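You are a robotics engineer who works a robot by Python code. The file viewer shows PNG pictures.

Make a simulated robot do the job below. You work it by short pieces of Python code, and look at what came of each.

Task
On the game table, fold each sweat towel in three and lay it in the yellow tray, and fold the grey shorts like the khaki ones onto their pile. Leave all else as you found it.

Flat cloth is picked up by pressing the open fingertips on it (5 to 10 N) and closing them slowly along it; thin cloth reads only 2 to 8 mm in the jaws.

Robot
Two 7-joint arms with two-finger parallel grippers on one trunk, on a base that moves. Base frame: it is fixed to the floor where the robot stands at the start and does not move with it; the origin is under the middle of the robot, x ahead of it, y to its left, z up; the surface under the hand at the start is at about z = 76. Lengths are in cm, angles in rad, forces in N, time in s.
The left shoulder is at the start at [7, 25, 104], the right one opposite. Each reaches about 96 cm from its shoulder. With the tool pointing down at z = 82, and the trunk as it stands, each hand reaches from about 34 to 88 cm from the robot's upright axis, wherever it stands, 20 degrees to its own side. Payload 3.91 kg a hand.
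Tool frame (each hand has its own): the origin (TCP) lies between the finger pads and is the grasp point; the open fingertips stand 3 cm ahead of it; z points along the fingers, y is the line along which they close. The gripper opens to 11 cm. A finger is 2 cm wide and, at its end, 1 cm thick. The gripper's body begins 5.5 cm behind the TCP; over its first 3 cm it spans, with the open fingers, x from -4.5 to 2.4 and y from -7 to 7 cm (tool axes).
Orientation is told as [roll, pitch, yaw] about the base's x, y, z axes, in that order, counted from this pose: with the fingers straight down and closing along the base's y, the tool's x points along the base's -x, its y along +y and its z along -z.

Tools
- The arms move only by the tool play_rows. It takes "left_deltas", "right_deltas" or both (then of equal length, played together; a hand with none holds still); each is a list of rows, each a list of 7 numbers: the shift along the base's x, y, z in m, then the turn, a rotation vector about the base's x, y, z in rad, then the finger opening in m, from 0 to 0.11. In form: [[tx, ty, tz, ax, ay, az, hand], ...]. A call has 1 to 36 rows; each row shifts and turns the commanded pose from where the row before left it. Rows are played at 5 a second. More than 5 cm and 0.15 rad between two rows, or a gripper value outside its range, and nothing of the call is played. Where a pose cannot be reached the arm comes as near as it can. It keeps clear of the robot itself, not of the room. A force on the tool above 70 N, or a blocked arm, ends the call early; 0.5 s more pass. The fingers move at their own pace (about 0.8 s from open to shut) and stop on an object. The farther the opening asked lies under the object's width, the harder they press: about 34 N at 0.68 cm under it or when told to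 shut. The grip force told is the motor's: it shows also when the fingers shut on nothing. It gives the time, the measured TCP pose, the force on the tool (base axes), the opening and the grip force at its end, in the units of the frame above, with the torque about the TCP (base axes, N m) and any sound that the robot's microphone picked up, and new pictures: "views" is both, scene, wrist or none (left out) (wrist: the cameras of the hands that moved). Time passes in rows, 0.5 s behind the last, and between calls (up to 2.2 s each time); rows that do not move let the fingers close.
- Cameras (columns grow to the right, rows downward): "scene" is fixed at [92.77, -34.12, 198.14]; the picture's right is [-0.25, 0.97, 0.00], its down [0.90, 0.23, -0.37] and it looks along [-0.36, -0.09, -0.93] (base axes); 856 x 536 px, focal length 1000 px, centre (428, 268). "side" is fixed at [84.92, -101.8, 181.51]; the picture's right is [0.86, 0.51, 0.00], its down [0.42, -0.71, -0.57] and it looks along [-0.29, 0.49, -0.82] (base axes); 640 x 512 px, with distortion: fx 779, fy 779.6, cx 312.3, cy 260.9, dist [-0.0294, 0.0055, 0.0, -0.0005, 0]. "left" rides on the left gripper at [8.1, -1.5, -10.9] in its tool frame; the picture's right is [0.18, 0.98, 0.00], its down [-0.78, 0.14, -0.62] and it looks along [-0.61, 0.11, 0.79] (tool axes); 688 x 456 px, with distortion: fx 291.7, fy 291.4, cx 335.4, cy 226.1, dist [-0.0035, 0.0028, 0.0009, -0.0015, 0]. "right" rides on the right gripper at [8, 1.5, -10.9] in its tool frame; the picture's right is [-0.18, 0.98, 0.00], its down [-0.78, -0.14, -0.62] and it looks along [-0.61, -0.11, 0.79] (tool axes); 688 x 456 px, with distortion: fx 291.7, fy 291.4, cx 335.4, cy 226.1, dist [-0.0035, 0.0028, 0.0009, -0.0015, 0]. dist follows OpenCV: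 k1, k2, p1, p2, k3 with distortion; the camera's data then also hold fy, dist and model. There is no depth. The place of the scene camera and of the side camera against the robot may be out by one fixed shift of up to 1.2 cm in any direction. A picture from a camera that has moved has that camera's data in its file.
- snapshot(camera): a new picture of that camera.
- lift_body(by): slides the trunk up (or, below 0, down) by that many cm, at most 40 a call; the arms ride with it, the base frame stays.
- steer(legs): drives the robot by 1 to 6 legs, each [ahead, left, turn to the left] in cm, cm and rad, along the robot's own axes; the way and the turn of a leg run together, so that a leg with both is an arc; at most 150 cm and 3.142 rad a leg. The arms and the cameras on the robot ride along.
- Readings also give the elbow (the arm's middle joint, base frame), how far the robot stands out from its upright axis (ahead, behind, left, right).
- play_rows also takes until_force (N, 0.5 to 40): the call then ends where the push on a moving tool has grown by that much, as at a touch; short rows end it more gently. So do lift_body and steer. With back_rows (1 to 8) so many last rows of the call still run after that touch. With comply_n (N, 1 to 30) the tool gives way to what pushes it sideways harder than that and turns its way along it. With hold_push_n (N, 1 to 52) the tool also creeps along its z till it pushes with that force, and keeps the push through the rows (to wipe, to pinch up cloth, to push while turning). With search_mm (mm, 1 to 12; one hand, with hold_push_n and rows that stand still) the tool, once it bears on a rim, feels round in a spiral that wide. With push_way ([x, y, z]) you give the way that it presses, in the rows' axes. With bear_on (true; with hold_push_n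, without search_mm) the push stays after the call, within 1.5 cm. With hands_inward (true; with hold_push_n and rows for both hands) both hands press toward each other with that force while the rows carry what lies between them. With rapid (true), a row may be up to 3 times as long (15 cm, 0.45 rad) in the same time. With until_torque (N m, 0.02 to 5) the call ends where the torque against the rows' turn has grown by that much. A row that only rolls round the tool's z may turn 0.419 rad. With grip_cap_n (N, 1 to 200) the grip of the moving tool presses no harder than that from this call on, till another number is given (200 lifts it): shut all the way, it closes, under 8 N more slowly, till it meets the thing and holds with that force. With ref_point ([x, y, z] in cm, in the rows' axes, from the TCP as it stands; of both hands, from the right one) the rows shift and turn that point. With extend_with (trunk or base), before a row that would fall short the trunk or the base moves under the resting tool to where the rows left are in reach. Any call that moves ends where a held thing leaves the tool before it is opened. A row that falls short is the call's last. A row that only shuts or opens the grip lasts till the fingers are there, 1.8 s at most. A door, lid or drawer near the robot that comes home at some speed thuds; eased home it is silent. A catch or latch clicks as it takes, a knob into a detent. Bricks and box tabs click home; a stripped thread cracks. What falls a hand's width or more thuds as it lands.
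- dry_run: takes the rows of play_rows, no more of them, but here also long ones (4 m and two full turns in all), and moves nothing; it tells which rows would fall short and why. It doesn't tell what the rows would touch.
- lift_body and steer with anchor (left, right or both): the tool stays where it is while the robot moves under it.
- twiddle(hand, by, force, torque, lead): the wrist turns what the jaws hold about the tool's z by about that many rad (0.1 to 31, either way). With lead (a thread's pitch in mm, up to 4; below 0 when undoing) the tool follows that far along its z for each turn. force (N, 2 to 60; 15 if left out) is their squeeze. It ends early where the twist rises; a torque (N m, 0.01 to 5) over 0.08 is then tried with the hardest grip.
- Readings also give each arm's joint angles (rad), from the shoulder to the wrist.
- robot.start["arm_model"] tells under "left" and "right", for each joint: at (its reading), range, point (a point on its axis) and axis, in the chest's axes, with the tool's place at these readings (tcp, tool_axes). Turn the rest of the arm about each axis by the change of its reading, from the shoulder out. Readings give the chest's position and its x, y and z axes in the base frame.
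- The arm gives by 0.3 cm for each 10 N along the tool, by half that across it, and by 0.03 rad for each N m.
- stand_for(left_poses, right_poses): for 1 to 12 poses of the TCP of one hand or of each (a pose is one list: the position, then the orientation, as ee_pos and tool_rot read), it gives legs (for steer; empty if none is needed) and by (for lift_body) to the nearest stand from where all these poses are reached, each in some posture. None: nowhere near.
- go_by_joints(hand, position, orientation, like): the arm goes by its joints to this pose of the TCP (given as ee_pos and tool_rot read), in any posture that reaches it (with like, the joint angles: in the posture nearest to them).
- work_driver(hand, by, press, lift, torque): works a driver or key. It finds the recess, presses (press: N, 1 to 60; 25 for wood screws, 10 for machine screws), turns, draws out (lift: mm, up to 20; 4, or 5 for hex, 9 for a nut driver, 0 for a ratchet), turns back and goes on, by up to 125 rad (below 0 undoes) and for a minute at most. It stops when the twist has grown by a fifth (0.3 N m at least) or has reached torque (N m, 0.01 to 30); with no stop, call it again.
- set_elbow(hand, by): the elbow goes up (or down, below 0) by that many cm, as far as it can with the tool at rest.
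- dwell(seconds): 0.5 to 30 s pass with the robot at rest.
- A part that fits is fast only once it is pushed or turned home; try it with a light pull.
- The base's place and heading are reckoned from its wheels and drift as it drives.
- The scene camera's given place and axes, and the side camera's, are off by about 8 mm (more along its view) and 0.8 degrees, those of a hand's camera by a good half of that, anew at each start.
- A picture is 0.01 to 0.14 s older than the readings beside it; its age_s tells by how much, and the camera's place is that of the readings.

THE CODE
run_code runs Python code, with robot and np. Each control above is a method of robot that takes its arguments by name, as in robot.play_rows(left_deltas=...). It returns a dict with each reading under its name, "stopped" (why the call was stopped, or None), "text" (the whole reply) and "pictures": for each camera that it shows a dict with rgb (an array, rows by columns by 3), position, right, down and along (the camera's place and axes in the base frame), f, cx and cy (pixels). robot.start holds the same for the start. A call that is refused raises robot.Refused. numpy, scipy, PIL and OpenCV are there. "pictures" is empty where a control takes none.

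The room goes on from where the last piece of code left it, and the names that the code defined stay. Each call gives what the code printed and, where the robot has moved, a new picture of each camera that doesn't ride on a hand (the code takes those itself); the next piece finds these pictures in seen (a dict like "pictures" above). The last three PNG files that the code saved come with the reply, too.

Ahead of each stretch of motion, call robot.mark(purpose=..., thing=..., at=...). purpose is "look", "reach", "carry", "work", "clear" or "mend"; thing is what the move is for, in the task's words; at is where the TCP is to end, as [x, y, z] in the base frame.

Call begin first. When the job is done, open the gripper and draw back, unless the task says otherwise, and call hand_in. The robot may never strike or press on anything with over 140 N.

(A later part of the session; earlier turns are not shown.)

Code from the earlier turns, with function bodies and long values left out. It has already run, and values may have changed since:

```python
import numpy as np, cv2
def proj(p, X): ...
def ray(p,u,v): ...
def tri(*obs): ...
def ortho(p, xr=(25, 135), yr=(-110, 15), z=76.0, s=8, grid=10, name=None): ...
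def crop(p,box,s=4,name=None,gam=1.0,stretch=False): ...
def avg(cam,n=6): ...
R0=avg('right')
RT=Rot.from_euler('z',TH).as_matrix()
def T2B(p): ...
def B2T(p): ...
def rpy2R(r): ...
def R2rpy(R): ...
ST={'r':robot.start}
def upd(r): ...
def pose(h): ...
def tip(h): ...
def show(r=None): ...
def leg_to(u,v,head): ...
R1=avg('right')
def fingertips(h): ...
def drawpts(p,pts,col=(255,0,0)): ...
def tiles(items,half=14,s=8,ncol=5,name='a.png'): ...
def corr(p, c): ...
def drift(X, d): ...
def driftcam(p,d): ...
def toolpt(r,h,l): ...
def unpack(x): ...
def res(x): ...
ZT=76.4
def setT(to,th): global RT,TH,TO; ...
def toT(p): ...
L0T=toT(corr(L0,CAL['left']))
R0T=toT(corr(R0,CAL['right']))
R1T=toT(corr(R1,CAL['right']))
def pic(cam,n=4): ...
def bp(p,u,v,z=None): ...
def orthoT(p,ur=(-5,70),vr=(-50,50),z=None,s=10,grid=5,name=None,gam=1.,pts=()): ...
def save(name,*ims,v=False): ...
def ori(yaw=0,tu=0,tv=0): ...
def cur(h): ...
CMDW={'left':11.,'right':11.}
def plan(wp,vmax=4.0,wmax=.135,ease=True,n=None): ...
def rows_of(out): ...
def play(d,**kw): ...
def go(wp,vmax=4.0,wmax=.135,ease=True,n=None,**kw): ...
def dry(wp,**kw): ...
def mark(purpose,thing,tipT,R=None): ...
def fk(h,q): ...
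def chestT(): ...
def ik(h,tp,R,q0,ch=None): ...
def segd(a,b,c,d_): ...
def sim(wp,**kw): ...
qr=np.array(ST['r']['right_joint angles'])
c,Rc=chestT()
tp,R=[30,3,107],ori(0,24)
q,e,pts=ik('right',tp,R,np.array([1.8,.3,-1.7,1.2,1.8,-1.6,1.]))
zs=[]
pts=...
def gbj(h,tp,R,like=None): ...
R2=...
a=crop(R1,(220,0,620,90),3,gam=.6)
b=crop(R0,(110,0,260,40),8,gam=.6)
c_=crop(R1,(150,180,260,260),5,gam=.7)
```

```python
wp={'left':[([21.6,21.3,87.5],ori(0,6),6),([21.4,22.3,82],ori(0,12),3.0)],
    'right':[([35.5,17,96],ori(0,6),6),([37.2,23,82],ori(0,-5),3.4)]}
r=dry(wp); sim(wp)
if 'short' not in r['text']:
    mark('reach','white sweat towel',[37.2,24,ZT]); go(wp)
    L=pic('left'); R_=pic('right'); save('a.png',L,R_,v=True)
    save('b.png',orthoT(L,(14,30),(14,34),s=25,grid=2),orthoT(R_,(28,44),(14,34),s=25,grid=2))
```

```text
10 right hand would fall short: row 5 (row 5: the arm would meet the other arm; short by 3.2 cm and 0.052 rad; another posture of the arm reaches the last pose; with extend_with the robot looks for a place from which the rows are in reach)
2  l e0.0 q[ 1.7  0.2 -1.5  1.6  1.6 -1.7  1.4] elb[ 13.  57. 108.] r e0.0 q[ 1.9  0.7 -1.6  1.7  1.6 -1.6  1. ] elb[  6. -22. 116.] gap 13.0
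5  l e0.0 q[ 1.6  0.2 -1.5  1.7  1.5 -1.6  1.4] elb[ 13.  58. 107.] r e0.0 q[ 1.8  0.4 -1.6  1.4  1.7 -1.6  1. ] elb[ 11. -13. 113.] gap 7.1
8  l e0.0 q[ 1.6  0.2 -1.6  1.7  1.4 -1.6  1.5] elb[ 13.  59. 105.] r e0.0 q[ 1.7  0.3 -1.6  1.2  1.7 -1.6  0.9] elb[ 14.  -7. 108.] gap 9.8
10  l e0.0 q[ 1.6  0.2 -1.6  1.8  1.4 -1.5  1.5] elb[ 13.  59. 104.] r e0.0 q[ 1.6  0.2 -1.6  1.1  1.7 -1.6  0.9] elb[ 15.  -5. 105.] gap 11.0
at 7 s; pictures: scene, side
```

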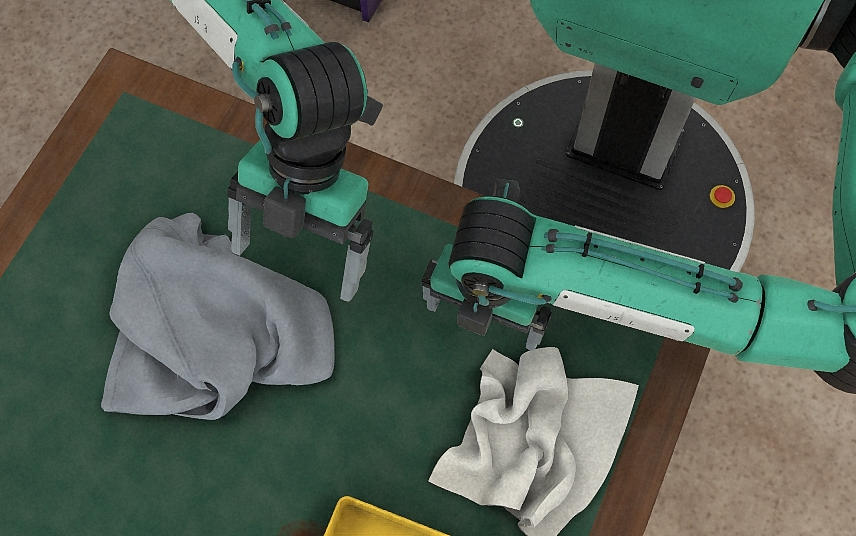

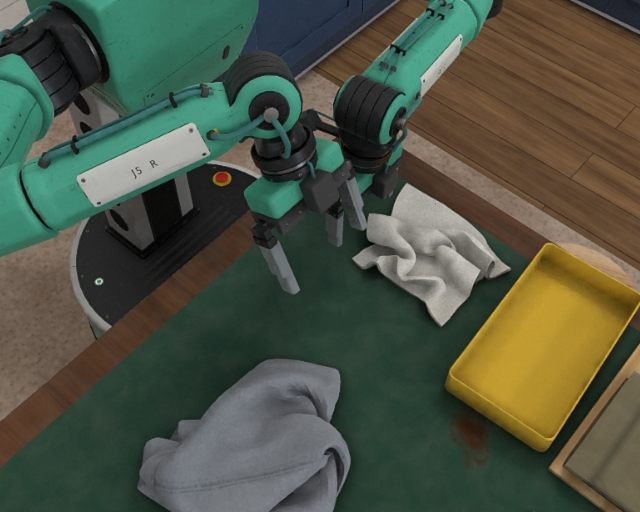

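```python
wp={'left':[([21.5,21.3,86],ori(0,9),6),([21.4,22.3,82],ori(0,13),3.0)],
    'right':[([36.5,12,94],ori(0,2),6),([37.2,22.5,82],ori(0,-6),3.4)]}
wp2={'left':wp['left']+[([21.4,23.8,76.8],ori(0,13),3.0)],'right':wp['right']+[([37.2,24.1,76.8],ori(0,-6),3.4)]}
r2=dry(wp2); r=dry(wp); sim(wp2)
if 'short' not in r['text'] and 'short' not in r2['text']:
    mark('reach','white sweat towel',[37.2,24,ZT]); go(wp)
    L=pic('left'); R_=pic('right'); save('a.png',L,R_,v=True)
    save('b.png',orthoT(L,(14,30),(14,34),s=25,grid=2),orthoT(R_,(28,44),(14,34),s=25,grid=2))
```

```text
12 every row is in reach
10 every row is in reach
2  l e0.0 q[ 1.7  0.2 -1.5  1.6  1.6 -1.7  1.4] elb[ 13.  57. 107.] r e0.0 q[ 1.9  0.7 -1.6  1.6  1.6 -1.6  1. ] elb[  5. -23. 115.] gap 15.5
5  l e0.0 q[ 1.6  0.2 -1.5  1.7  1.5 -1.6  1.5] elb[ 13.  58. 106.] r e0.0 q[ 1.8  0.5 -1.6  1.3  1.7 -1.7  0.9] elb[ 11. -16. 112.] gap 12.9
8  l e0.0 q[ 1.6  0.2 -1.6  1.8  1.4 -1.6  1.5] elb[ 13.  59. 105.] r e0.0 q[ 1.7  0.3 -1.6  1.2  1.7 -1.6  0.9] elb[ 14.  -9. 108.] gap 11.0
11  l e0.0 q[ 1.5  0.3 -1.6  1.8  1.3 -1.5  1.5] elb[ 12.  60. 102.] r e0.0 q[ 1.6  0.2 -1.7  1.   1.7 -1.5  0.9] elb[ 15.  -3. 103.] gap 11.4
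12  l e0.0 q[ 1.5  0.3 -1.7  1.8  1.3 -1.5  1.5] elb[ 12.  60. 102.] r e0.0 q[ 1.5  0.2 -1.7  1.   1.7 -1.5  0.9] elb[ 15.  -3. 103.] gap 11.5
rows 10
t 10.5 stopped: None
  left tip(T) [21.24 22.34 82.13] rpyT [ -0.  -12.7  -0. ] w 3.0 grip 0.0 F(T) [ 0.1  0.  -0.1] q [ 1.58  0.25 -1.59  1.81  1.35 -1.55  1.54] elb [ 13.  59. 104.]
  right tip(T) [37.22 22.49 82.1 ] rpyT [-0.2  5.8  0.2] w 3.3 grip 0.2 F(T) [-0.7 -0.2  0.5] q [ 1.61  0.21 -1.64  1.09  1.71 -1.6   0.89] elb [ 14.  -5. 106.]
["left joints allow a turn about the tool's z of: [4.538, -1.571]", "right joints allow a turn about the tool's z of: [2.094, -3.84]"]
at 11 s; pictures: scene, side, a.png, b.png
```

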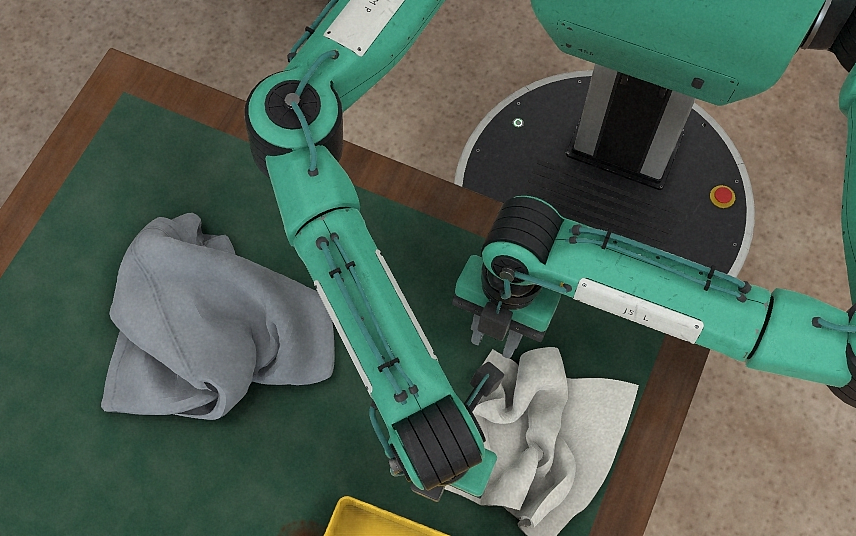

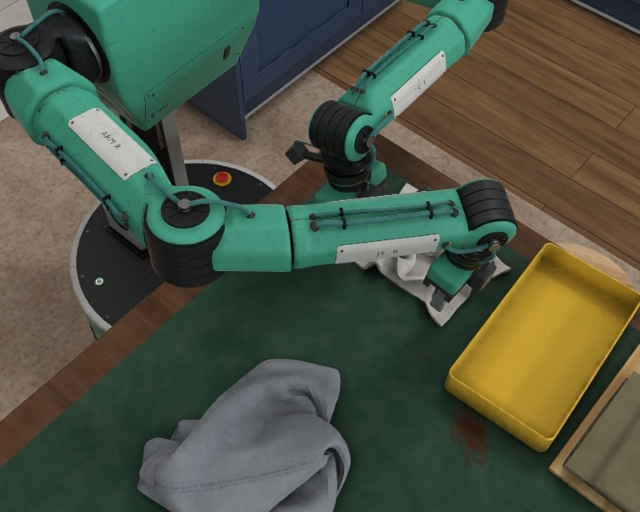

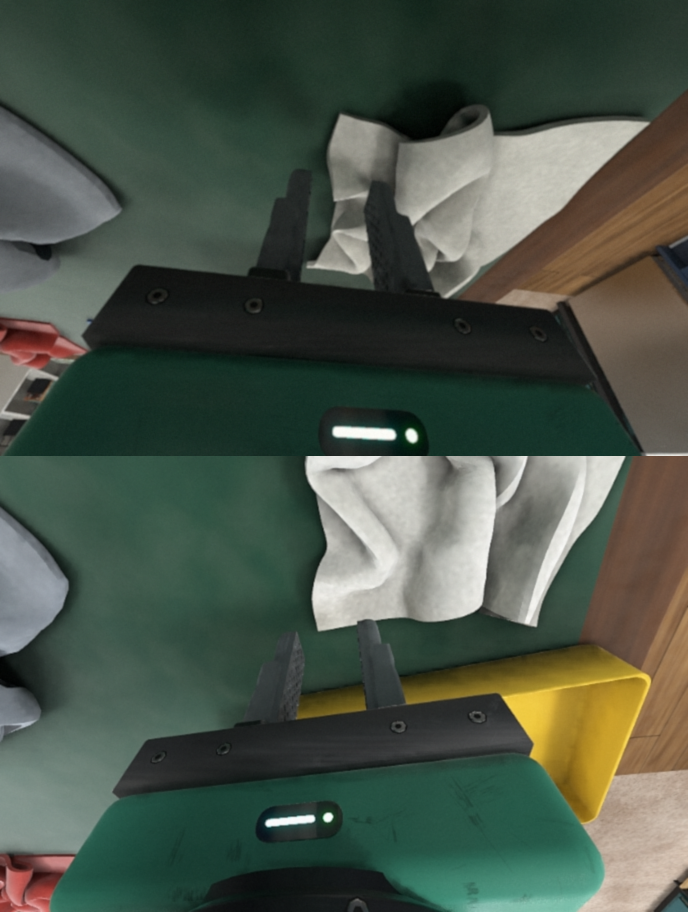

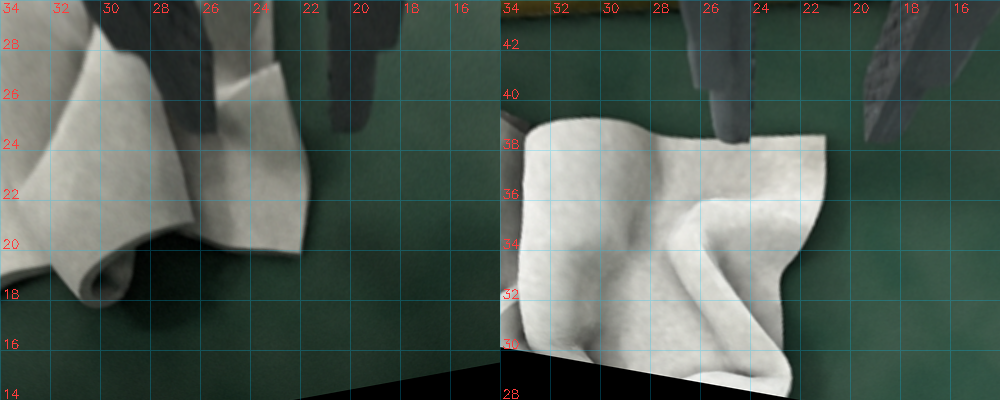

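```python
def pinch(hands,F=7,pre=4,steps=7,post=2,shift=None):
    d={}
    for h in hands:
        w=CMDW[h]/100; sh=np.zeros(3) if not shift or h not in shift else RT@np.array(shift[h],float)/100/steps
        d[h+'_deltas']=[[0,0,0,0,0,0,w]]*pre+[[*map(float,sh),0,0,0,float(w*(1-(i+1)/steps))] for i in range(steps)]+[[0,0,0,0,0,0,0.]]*post
    r=play(d,hold_push_n=F); show()
    print([l for l in r['text'].split('\n') if not any(l.startswith(k) for k in('time_s','left_','right_','trunk','robot x','stands out','chest','left joints','right joints'))])
    return r
go({'left':[([21.5,23.0,78.0],ori(0,13),3.0),([21.5,24.1,77.0],ori(0,13),3.0)],'right':[([37.1,23.8,78.0],ori(0,-6),3.4),([37.1,24.0,77.0],ori(0,-6),3.4)]},vmax=1.6)
pinch(['left','right'])
L=pic('left'); R_=pic('right'); save('a.png',crop(L,(230,80,470,280),3,gam=.8),crop(R_,(230,80,470,280),3,gam=.8))
```

```text
rows 6
t 12.1 stopped: None
  left tip(T) [21.55 24.15 76.96] rpyT [ -0.2 -13.3  -0. ] w 3.0 grip 0.0 F(T) [ 0.1 -0.1  0.2] q [ 1.52  0.29 -1.66  1.83  1.26 -1.48  1.54] elb [ 12.  61. 102.]
  right tip(T) [37.01 23.97 76.9 ] rpyT [0.2 6.1 0.2] w 3.3 grip 0.0 F(T) [-0.4 -0.4  0.3] q [ 1.56  0.18 -1.68  1.06  1.7  -1.52  0.89] elb [ 14.  -4. 103.]
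["left joints allow a turn about the tool's z of: [4.538, -1.745]", "right joints allow a turn about the tool's z of: [2.094, -3.84]"]
t 19.8 stopped: None
  left tip(T) [21.68 24.14 76.5 ] rpyT [ -0.1 -13.1  -0. ] w 0.2 grip 1.5 F(T) [-1.5  0.5  6.8] q [ 1.51  0.29 -1.66  1.82  1.26 -1.47  1.53] elb [ 12.  61. 101.]
  right tip(T) [37.02 24.05 76.48] rpyT [0.4 5.9 0.1] w 0.4 grip 33.5 F(T) [1.5 0.6 6.7] q [ 1.54  0.18 -1.68  1.05  1.69 -1.52  0.89] elb [ 14.  -4. 103.]
[]
at 20 s; pictures: scene, side, a.png
```

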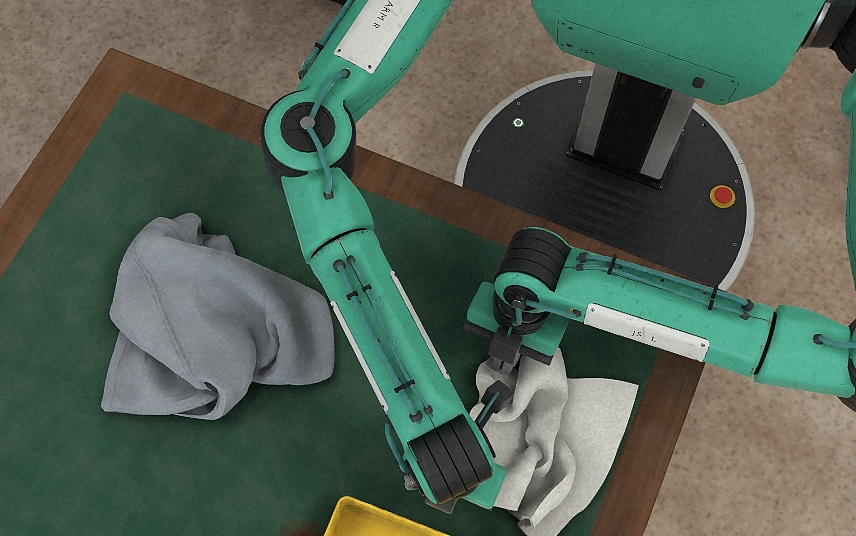

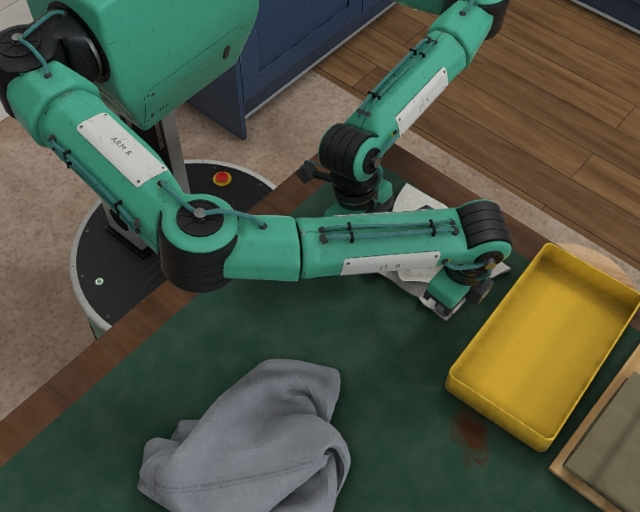

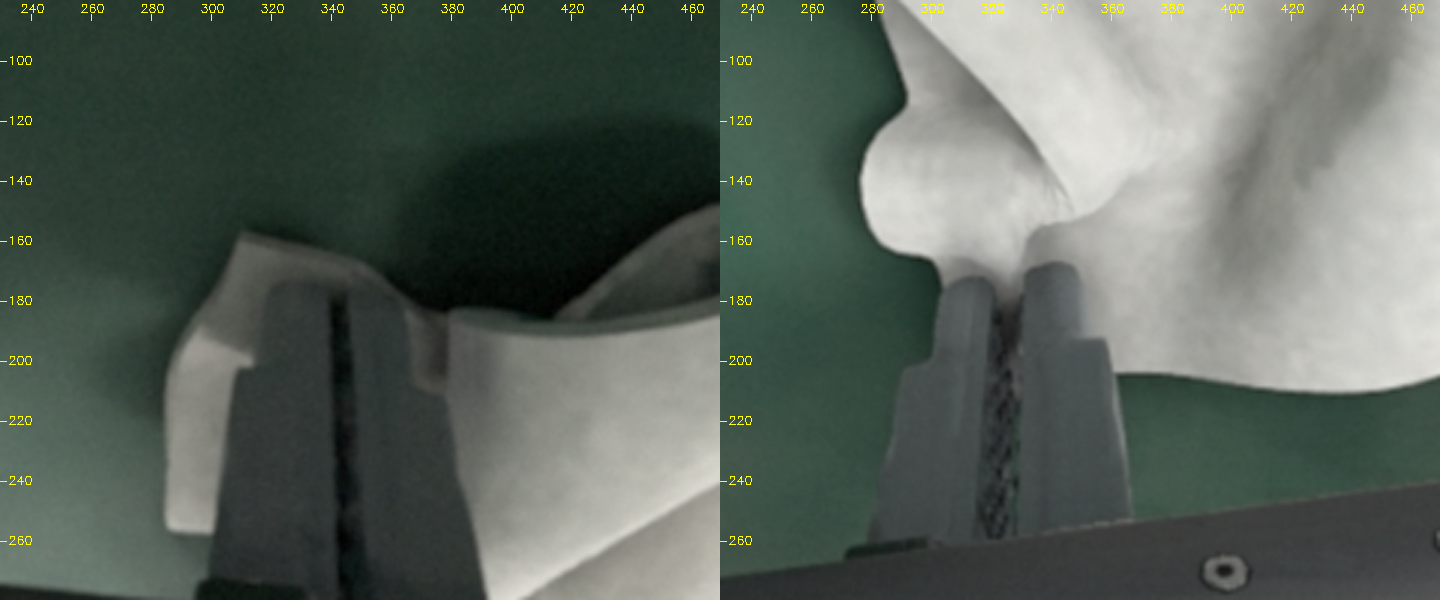

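```python
r=robot.snapshot(camera='left'); print(r['text']); print(r.keys())
L=pic('left',8)
for uv in [(310,157),(349,167),(380,184),(284,200),(285,256)]: print(uv,bp(L,*uv,z=ZT+.3).round(2))
crop(L,(270,130,420,270),7,'a.png',gam=.6)
```

```text
taken
dict_keys(['stopped', 'text', 'taken', 'pictures'])
(310, 157) [19.52 22.43 76.7 ]
(349, 167) [19.73 24.33 76.7 ]
(380, 184) [20.47 26.08 76.7 ]
(284, 200) [22.66 21.32 76.7 ]
(285, 256) [28.21 21.56 76.7 ]
at 20 s; pictures: a.png
```

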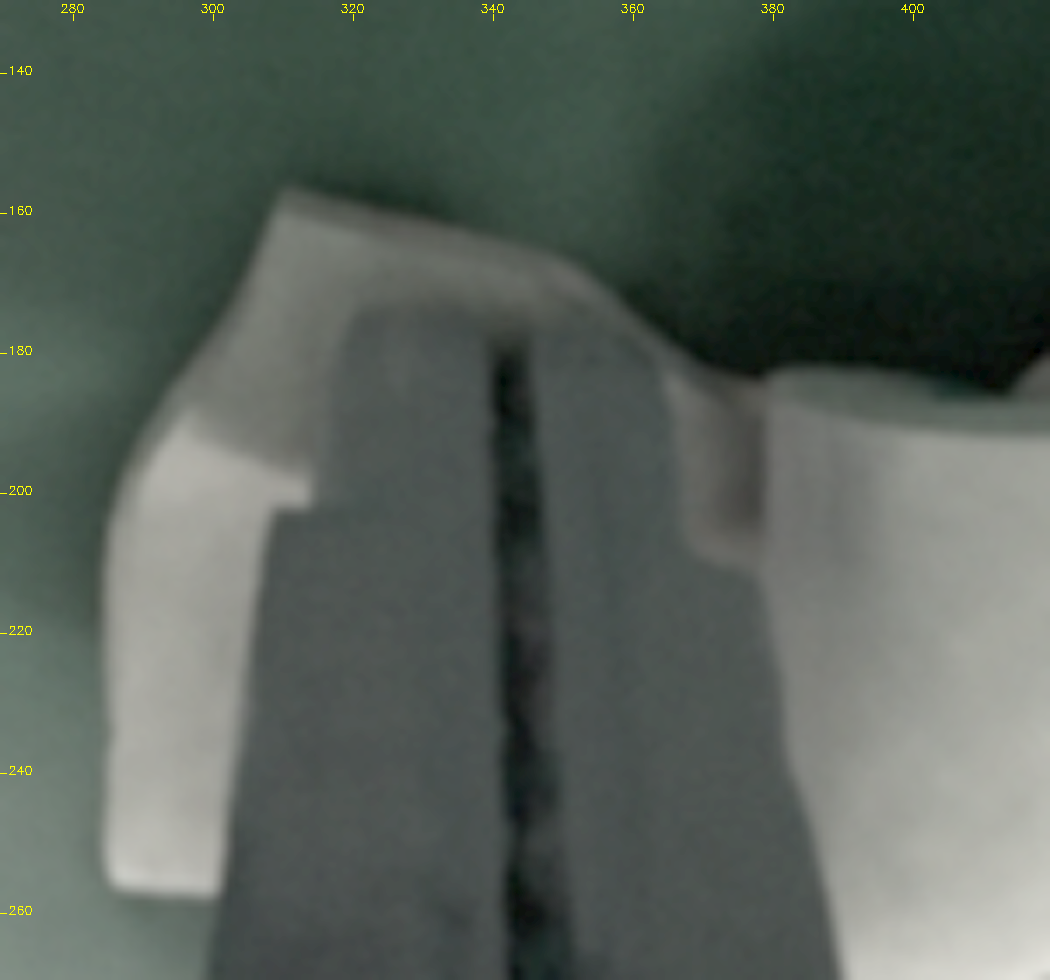

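```python
mark('work','white sweat towel',[21.6,24.1,79])
go({'left':[([21.6,24.1,79],ori(0,11),0)]},vmax=1.5)
L=pic('left',4); crop(L,(230,80,470,280),4,'a.png',gam=.7)
```

```text
rows 4
t 21.3 stopped: stopped in row 4 (left hand): the held thing left the tool; the commanded pose is now the measured one
  left tip(T) [21.67 24.1  78.56] rpyT [  0.  -11.6  -0. ] w 0.0 grip 26.8 F(T) [ 0.   0.  -0.3] q [ 1.53  0.29 -1.62  1.81  1.32 -1.5   1.51] elb [ 12.  61. 102.]
  right tip(T) [37.02 24.02 76.58] rpyT [0.4 6.  0.1] w 0.4 grip 34.2 F(T) [-0.5 -0.3  1.6] q [ 1.55  0.18 -1.68  1.06  1.69 -1.52  0.89] elb [ 14.  -4. 103.]
["left joints allow a turn about the tool's z of: [4.538, -1.745]", 'stopped in row 4 (left hand): the held thing left the tool; the commanded pose is now the measured one']
at 21 s; pictures: scene, side, a.png
```

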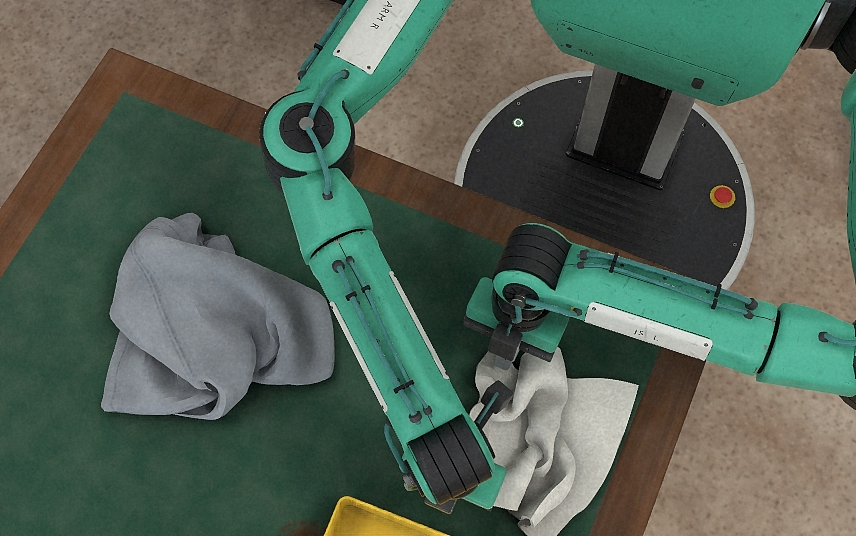

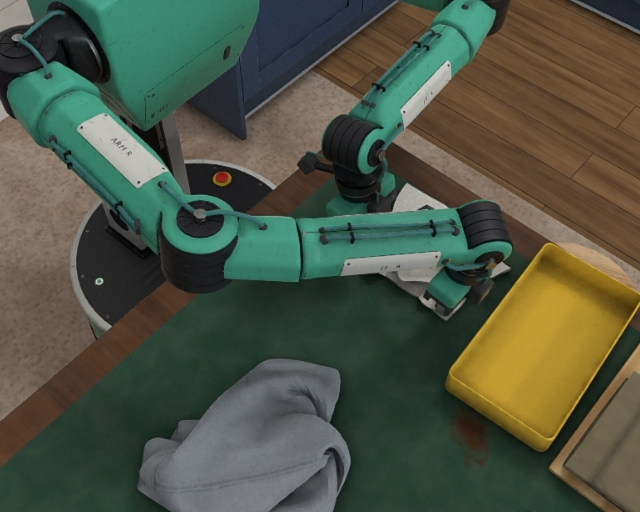

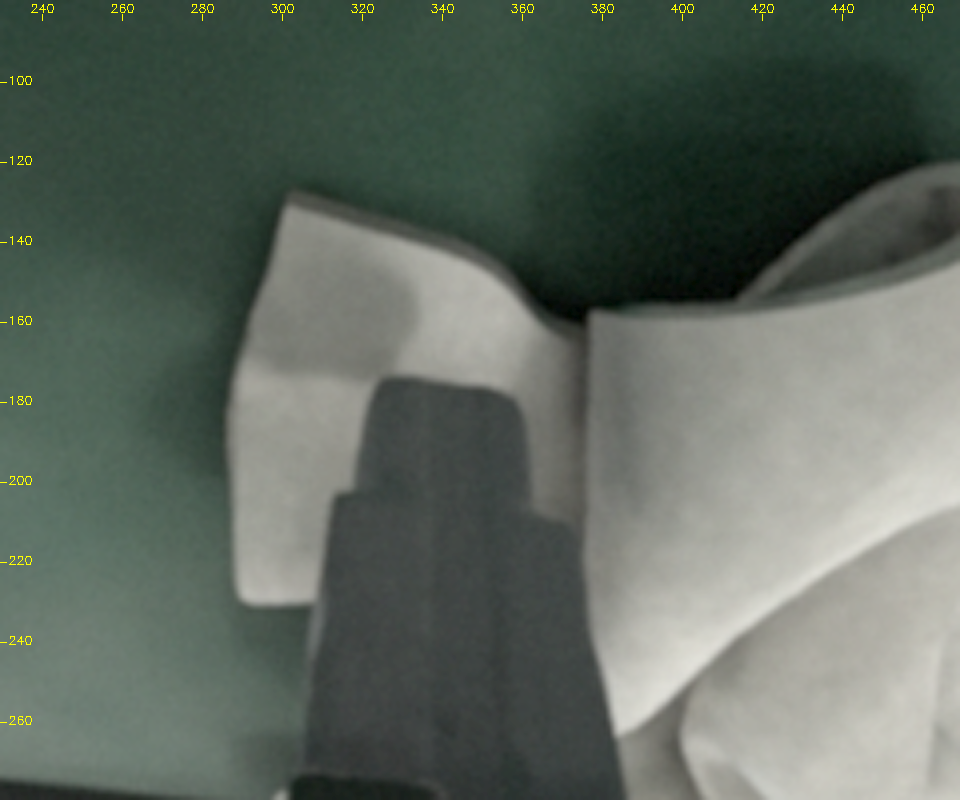

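```python
wp={'left':[([21.3,24.0,77.15],ori(0,3),0.8),([21.3,24.6,77.0],ori(0,2),2.6),([21.3,25.1,76.95],ori(0,2),4.3)]}
r=dry(wp,vmax=.6)
if 'short' not in r['text']:
    mark('mend','white sweat towel',[21.3,25.1,ZT]); go(wp,vmax=.6,n=8)
    L=pic('left',4); crop(L,(230,80,470,280),4,'a.png',gam=.7)
```

```text
6 every row is in reach
rows 8
t 23.1 stopped: None
  left tip(T) [21.29 25.1  76.9 ] rpyT [ 0.1 -2.1 -0. ] w 4.36 grip 0.2 F(T) [-0.3 -0.4  0.1] q [ 1.49  0.3  -1.6   1.72  1.44 -1.53  1.41] elb [ 12.  61. 101.]
  right tip(T) [37.02 24.01 76.57] rpyT [0.4 6.  0.1] w 0.4 grip 33.6 F(T) [-0.7 -0.1  1.9] q [ 1.55  0.18 -1.68  1.06  1.69 -1.52  0.89] elb [ 14.  -4. 103.]
["left joints allow a turn about the tool's z of: [4.363, -1.571]"]
at 23 s; pictures: scene, side, a.png
```

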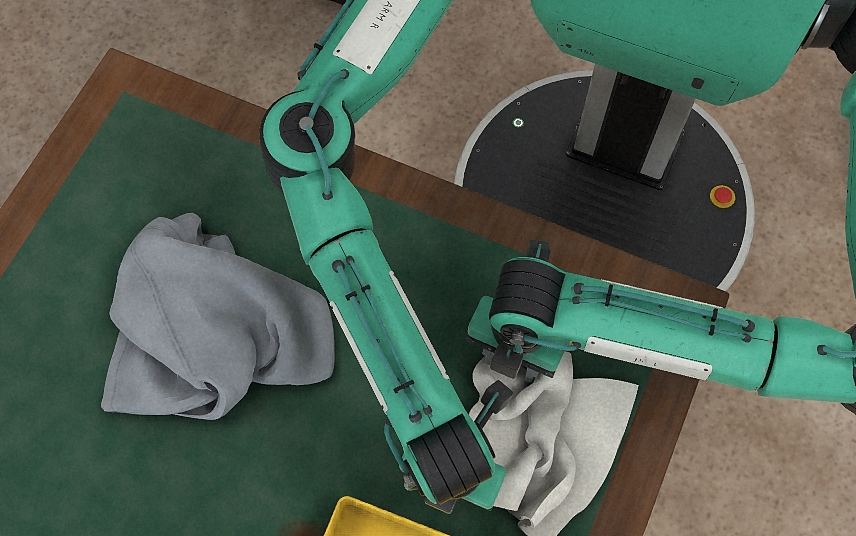

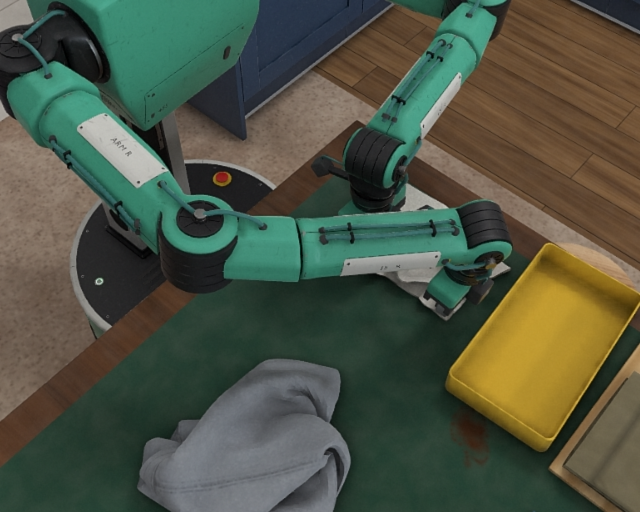

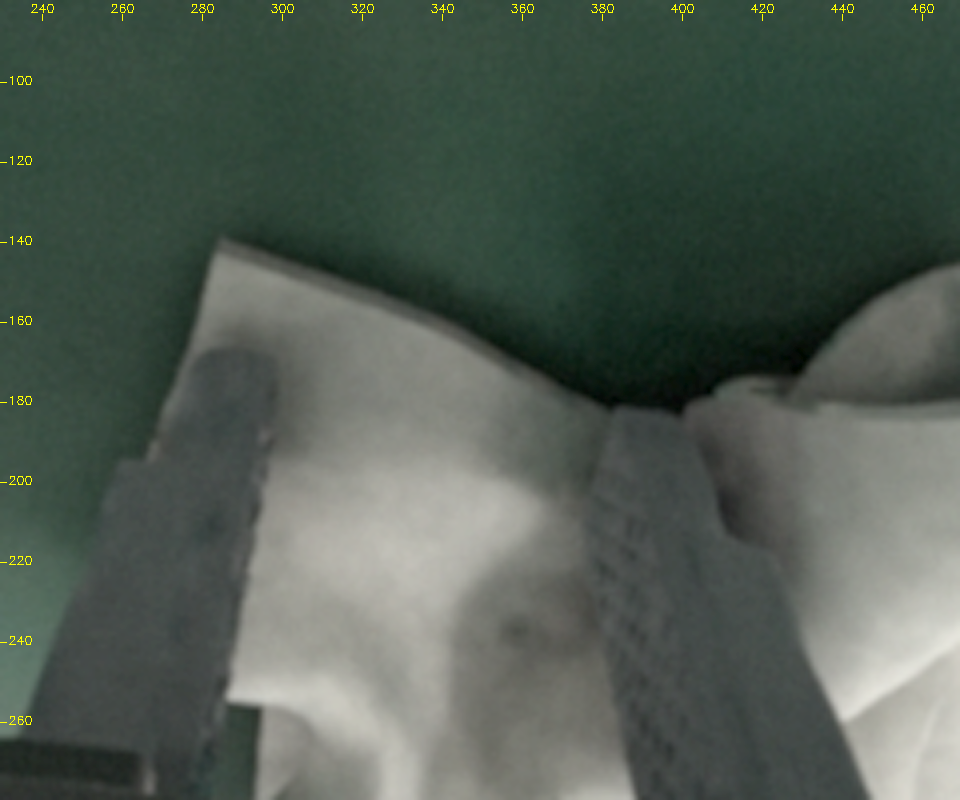

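```python
pinch(['left'],F=8,pre=4,steps=7,post=1)
L=pic('left',4); crop(L,(230,80,470,280),4,'a.png',gam=.7)
```

```text
t 31.7 stopped: None
  left tip(T) [21.35 25.02 76.3 ] rpyT [-0.2 -2.  -0. ] w 0.73 grip 7.9 F(T) [-1.1 -0.9  9. ] q [ 1.48  0.3  -1.6   1.72  1.44 -1.52  1.4 ] elb [ 12.  61. 100.]
  right tip(T) [37.   23.99 76.58] rpyT [0.4 6.  0.1] w 0.4 grip 34.0 F(T) [-0.2  0.2  1.5] q [ 1.54  0.18 -1.68  1.05  1.69 -1.52  0.89] elb [ 14.  -4. 103.]
[]
at 32 s; pictures: scene, side, a.png
```

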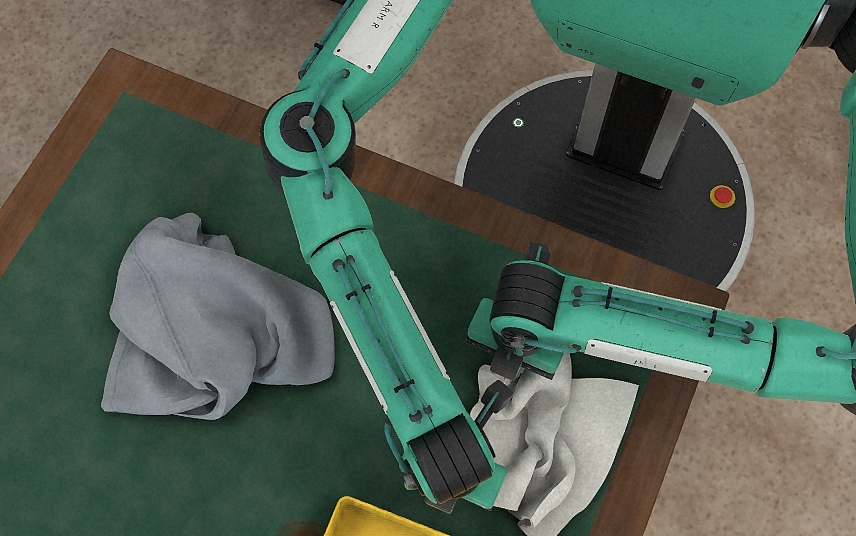

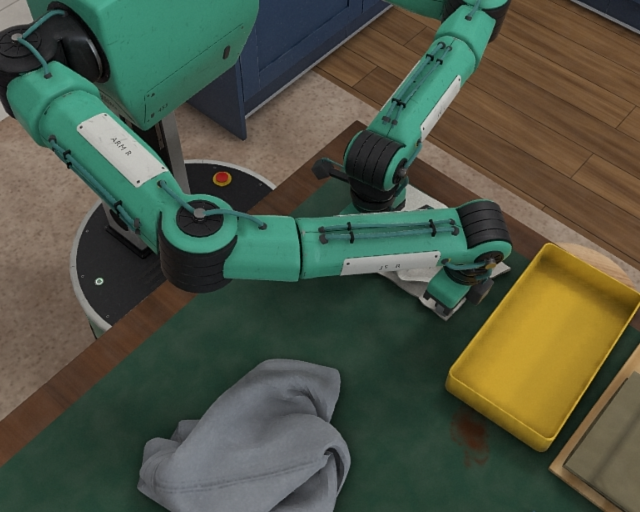

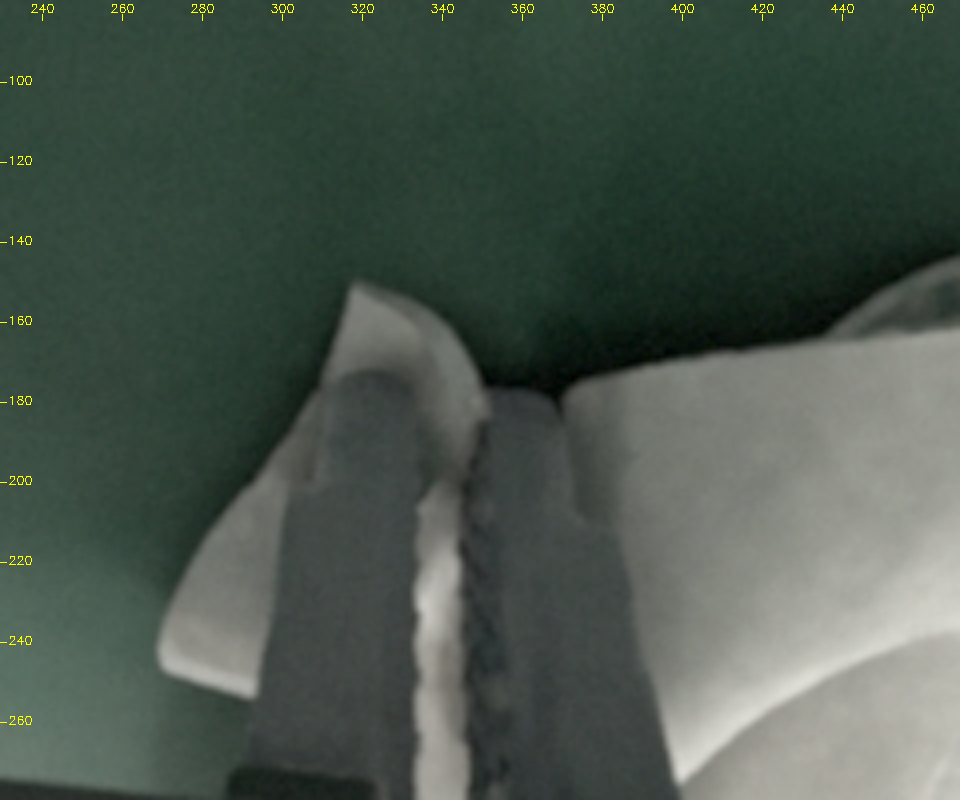

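```python
def pairpath(keys):
    # keys: (cu,cv,z,angle of left->right direction in deg,span,yawL,yawR,tuL,tuR)
    wp={'left':[],'right':[]}
    for cu,cv,z,a,sp,yl,yr,tl,tr in keys:
        e=np.array([np.cos(np.radians(a)),np.sin(np.radians(a)),0])*sp/2; c=np.array([cu,cv,z])
        wp['left'].append((c-e,ori(yl,tl),0)); wp['right'].append((c+e,ori(yr,tr),0))
    return wp
wp=pairpath([(29.2,24.6,79,-4,15.9,0,0,2,-5),(28,25,88,-20,17.5,-20,-20,2,-3),(22,25,100,-55,18.5,-55,-55,0,0),(15,25,108.5,-90,19,-90,-90,0,0)])
r=dry(wp,vmax=3.5); sim(wp,vmax=3.5)
if 'short' not in r['text']:
    mark('work','white sweat towel',[15,25,108.5])
    d_=rows_of(plan(wp,vmax=3.5)); d_={k:[[0,0,0,0,0,0,0.]]*2+v for k,v in d_.items()}; play(d_); show()
    L=pic('left'); R_=pic('right'); save('a.png',L,R_,v=True)
```

```text
15 every row is in reach
2  l e0.0 q[ 1.5  0.3 -1.6  1.7  1.5 -1.6  1.3] elb[ 12.  62. 103.] r e0.0 q[ 1.6  0.2 -1.7  1.1  1.7 -1.6  1. ] elb[ 15.  -4. 105.] gap 8.7
5  l e0.0 q[ 1.6  0.4 -1.5  1.8  1.6 -1.7  1. ] elb[ 11.  65. 107.] r e0.0 q[ 1.7  0.3 -1.6  1.2  1.8 -1.6  1.4] elb[ 14.  -8. 110.] gap 9.9
8  l e0.0 q[ 1.7  0.4 -1.3  1.8  1.8 -1.8  0.6] elb[ 10.  67. 110.] r e0.0 q[ 1.9  0.4 -1.6  1.5  1.8 -1.7  1.9] elb[ 11. -13. 115.] gap 9.7
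11  l e0.0 q[ 1.8  0.5 -1.2  1.8  1.9 -1.9  0.2] elb[  9.  67. 112.] r e0.0 q[ 2.   0.5 -1.6  1.6  2.  -1.7  2.4] elb[  8. -16. 119.] gap 9.5
14  l e0.0 q[ 1.8  0.5 -1.2  1.8  1.9 -2.  -0.1] elb[  8.  67. 114.] r e0.0 q[ 2.1  0.6 -1.6  1.8  2.1 -1.7  2.8] elb[  4. -19. 123.] gap 9.9
15  l e0.0 q[ 1.9  0.5 -1.2  1.8  1.9 -2.  -0.1] elb[  8.  67. 115.] r e0.0 q[ 2.2  0.6 -1.6  1.8  2.1 -1.7  2.9] elb[  4. -19. 123.] gap 10.0
t 35.8 stopped: None
  left tip(T) [ 14.99  34.53 108.21] rpyT [  0.    0.1 -89.9] w 0.59 grip 3.6 F(T) [-0.2 -0.1 -0.3] q [ 2.07  0.51 -1.47  1.79  2.08 -1.8  -0.23] elb [  5.  69. 121.]
  right tip(T) [ 15.    15.47 108.39] rpyT [ -0.1  -0.3 -90. ] w 0.4 grip 34.0 F(T) [-0.2 -0.5 -0.2] q [ 2.25  0.58 -1.68  1.83  2.18 -1.68  2.84] elb [  2. -19. 125.]
at 36 s; pictures: scene, side, a.png
```

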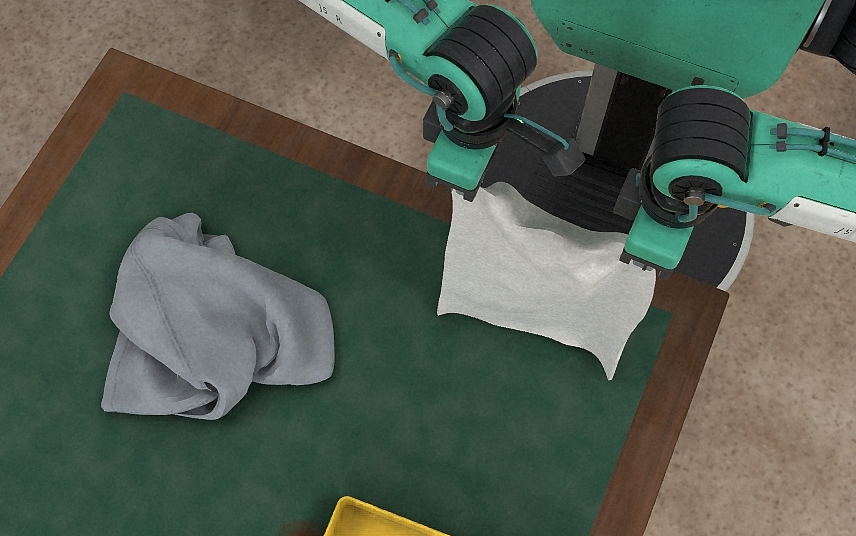

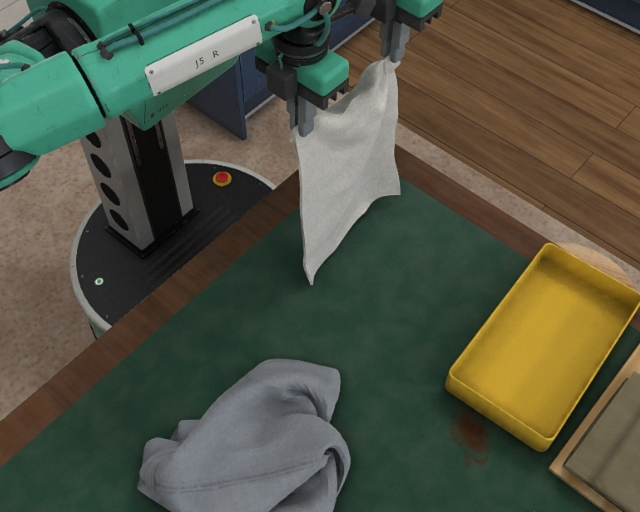

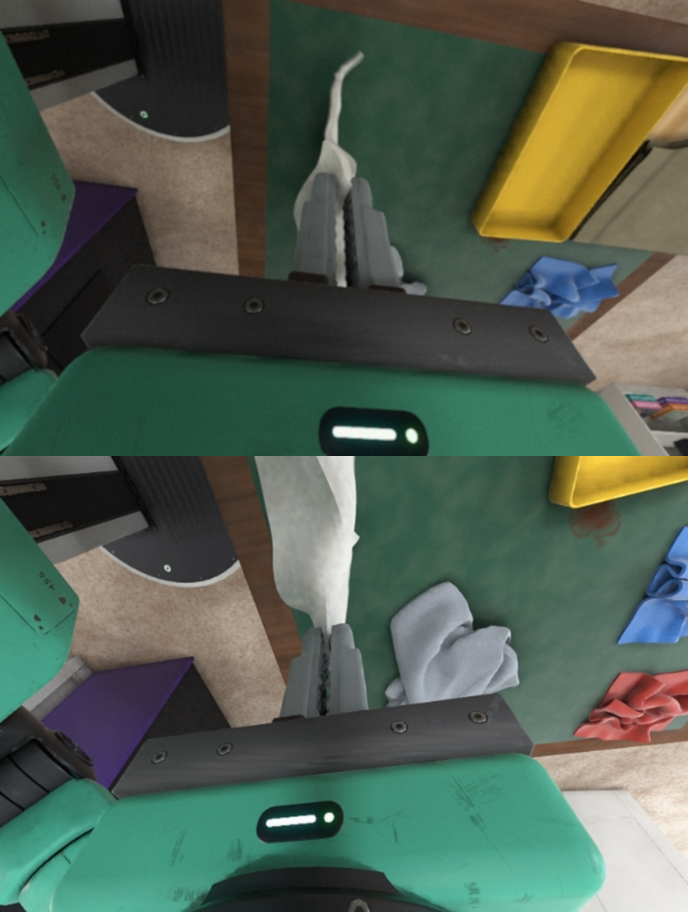

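```python
S=pic('scene'); D=pic('side')
a,_=tri((S,437.5,314.5),(D,311,285.5)); b,_=tri((S,610.5,380),(D,400.5,194.5)); print(a,b,np.linalg.norm(a-b))
print(tri((S,610.5,380),(D,400.5,194.5),(L,363,54)))
save('a.png',crop(S,(420,150,690,400),3),crop(D,(270,30,430,300),3))
save('b.png',crop(L,(270,30,410,240),4),crop(R_,(240,0,400,210),4))
```

```text
[18.39457766 13.55505454 76.43727634] [18.04291249 37.0964081  77.69329737] 23.577459252624063
(array([17.79179108, 37.61765082, 76.88376267]), [np.float64(0.5183744957294572), np.float64(0.04124507378753768), np.float64(0.4824123596198103)])
at 38 s; pictures: a.png, b.png
```

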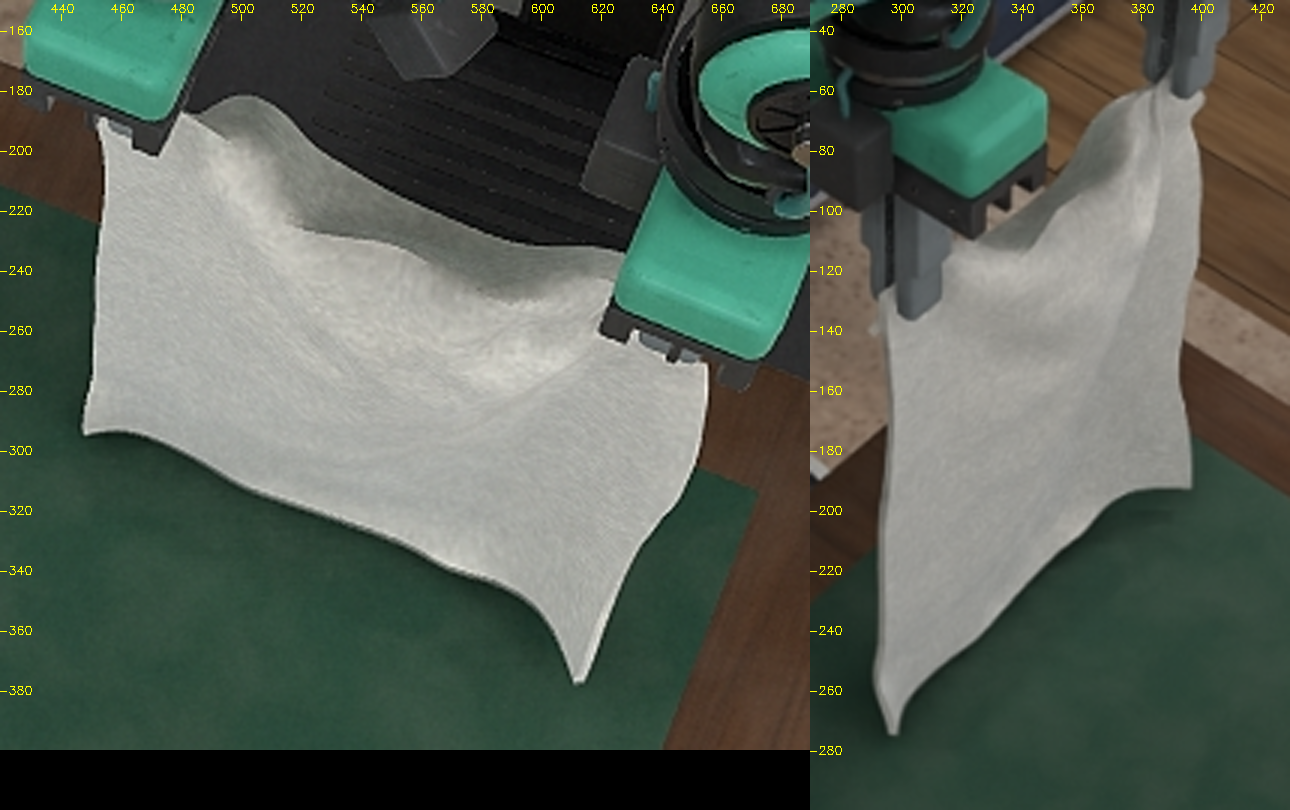

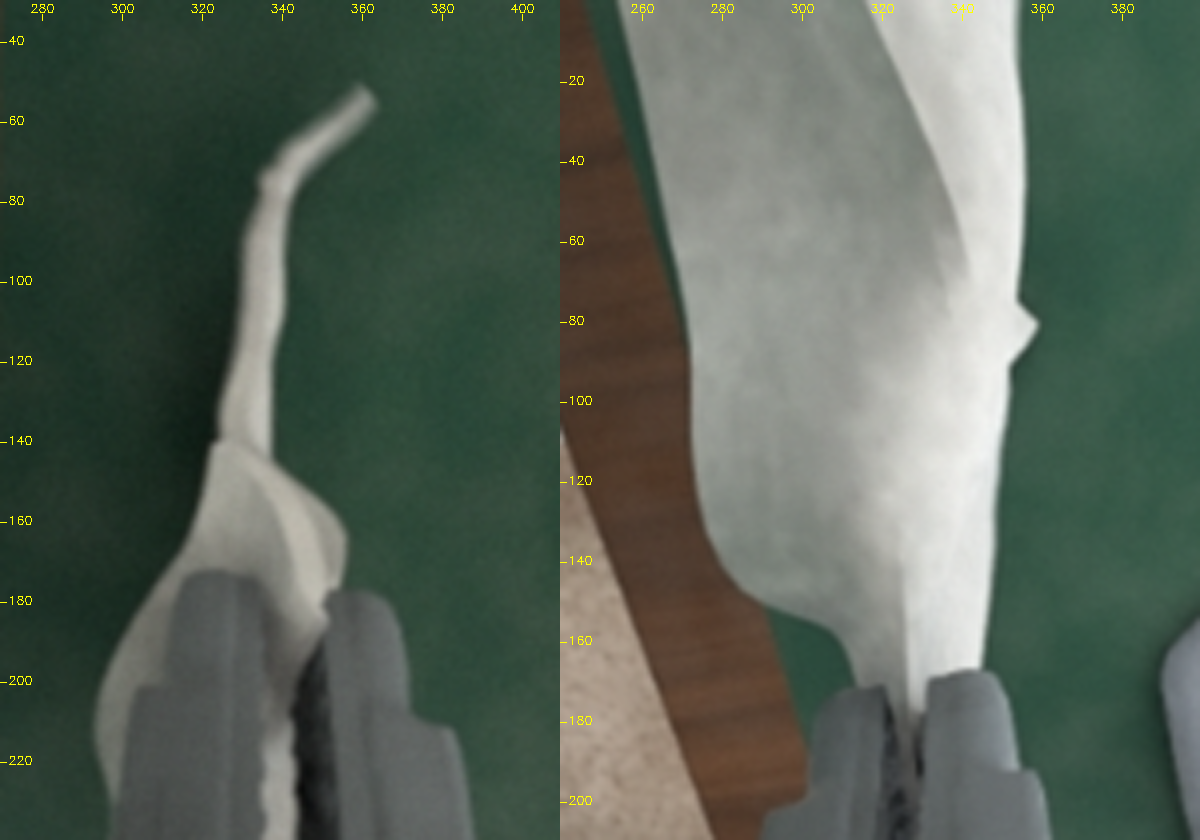

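```python
a,ea=tri((S,447.3,294.3),(D,297,274.5)); b,eb=tri((S,612,377.5),(D,396.5,192.5)); print(a,b,np.linalg.norm(a-b),ea,eb)
print(tri((S,520,326*0+317),(D,340,225)))
def mmap(p,u0,vr=(5,45),zr=(72,114),s=16):
    zs=zr[1]-np.arange(int((zr[1]-zr[0])*s))/s; vs=vr[1]-np.arange(int((vr[1]-vr[0])*s))/s
    Z,V=np.meshgrid(zs,vs,indexing='ij'); uv=proj(p,np.stack([np.full_like(Z,u0),V,Z],-1)).astype(np.float32)
    im=cv2.remap(np.ascontiguousarray(p['rgb']),uv[...,0],uv[...,1],cv2.INTER_CUBIC)
    for z in range(int(zr[0])+1,int(zr[1])):
        if z%5==0: r=int((zr[1]-z)*s); cv2.line(im,(0,r),(im.shape[1],r),(0,160,200),1); cv2.putText(im,str(z),(2,r-2),0,.42,(255,60,60),1)
    for v in range(int(vr[0])+1,int(vr[1])):
        if v%5==0: c=int((vr[1]-v)*s); cv2.line(im,(c,0),(c,im.shape[0]),(0,160,200),1); cv2.putText(im,str(v),(c+2,12),0,.42,(255,60,60),1)
    return im
save('a.png',mmap(S,15),mmap(D,15))
```

```text
[15.3326447  13.59278284 76.54933647] [17.3718681  37.13579442 77.47415417] 23.649251877797294 [np.float64(0.036881007154245166), np.float64(0.03688100715425616)] [np.float64(0.09523714767287848), np.float64(0.09523714767287778)]
(array([15.72000097, 23.73350038, 80.14684423]), [np.float64(0.01921724853975429), np.float64(0.019217248539755268)])
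at 38 s; pictures: a.png
```

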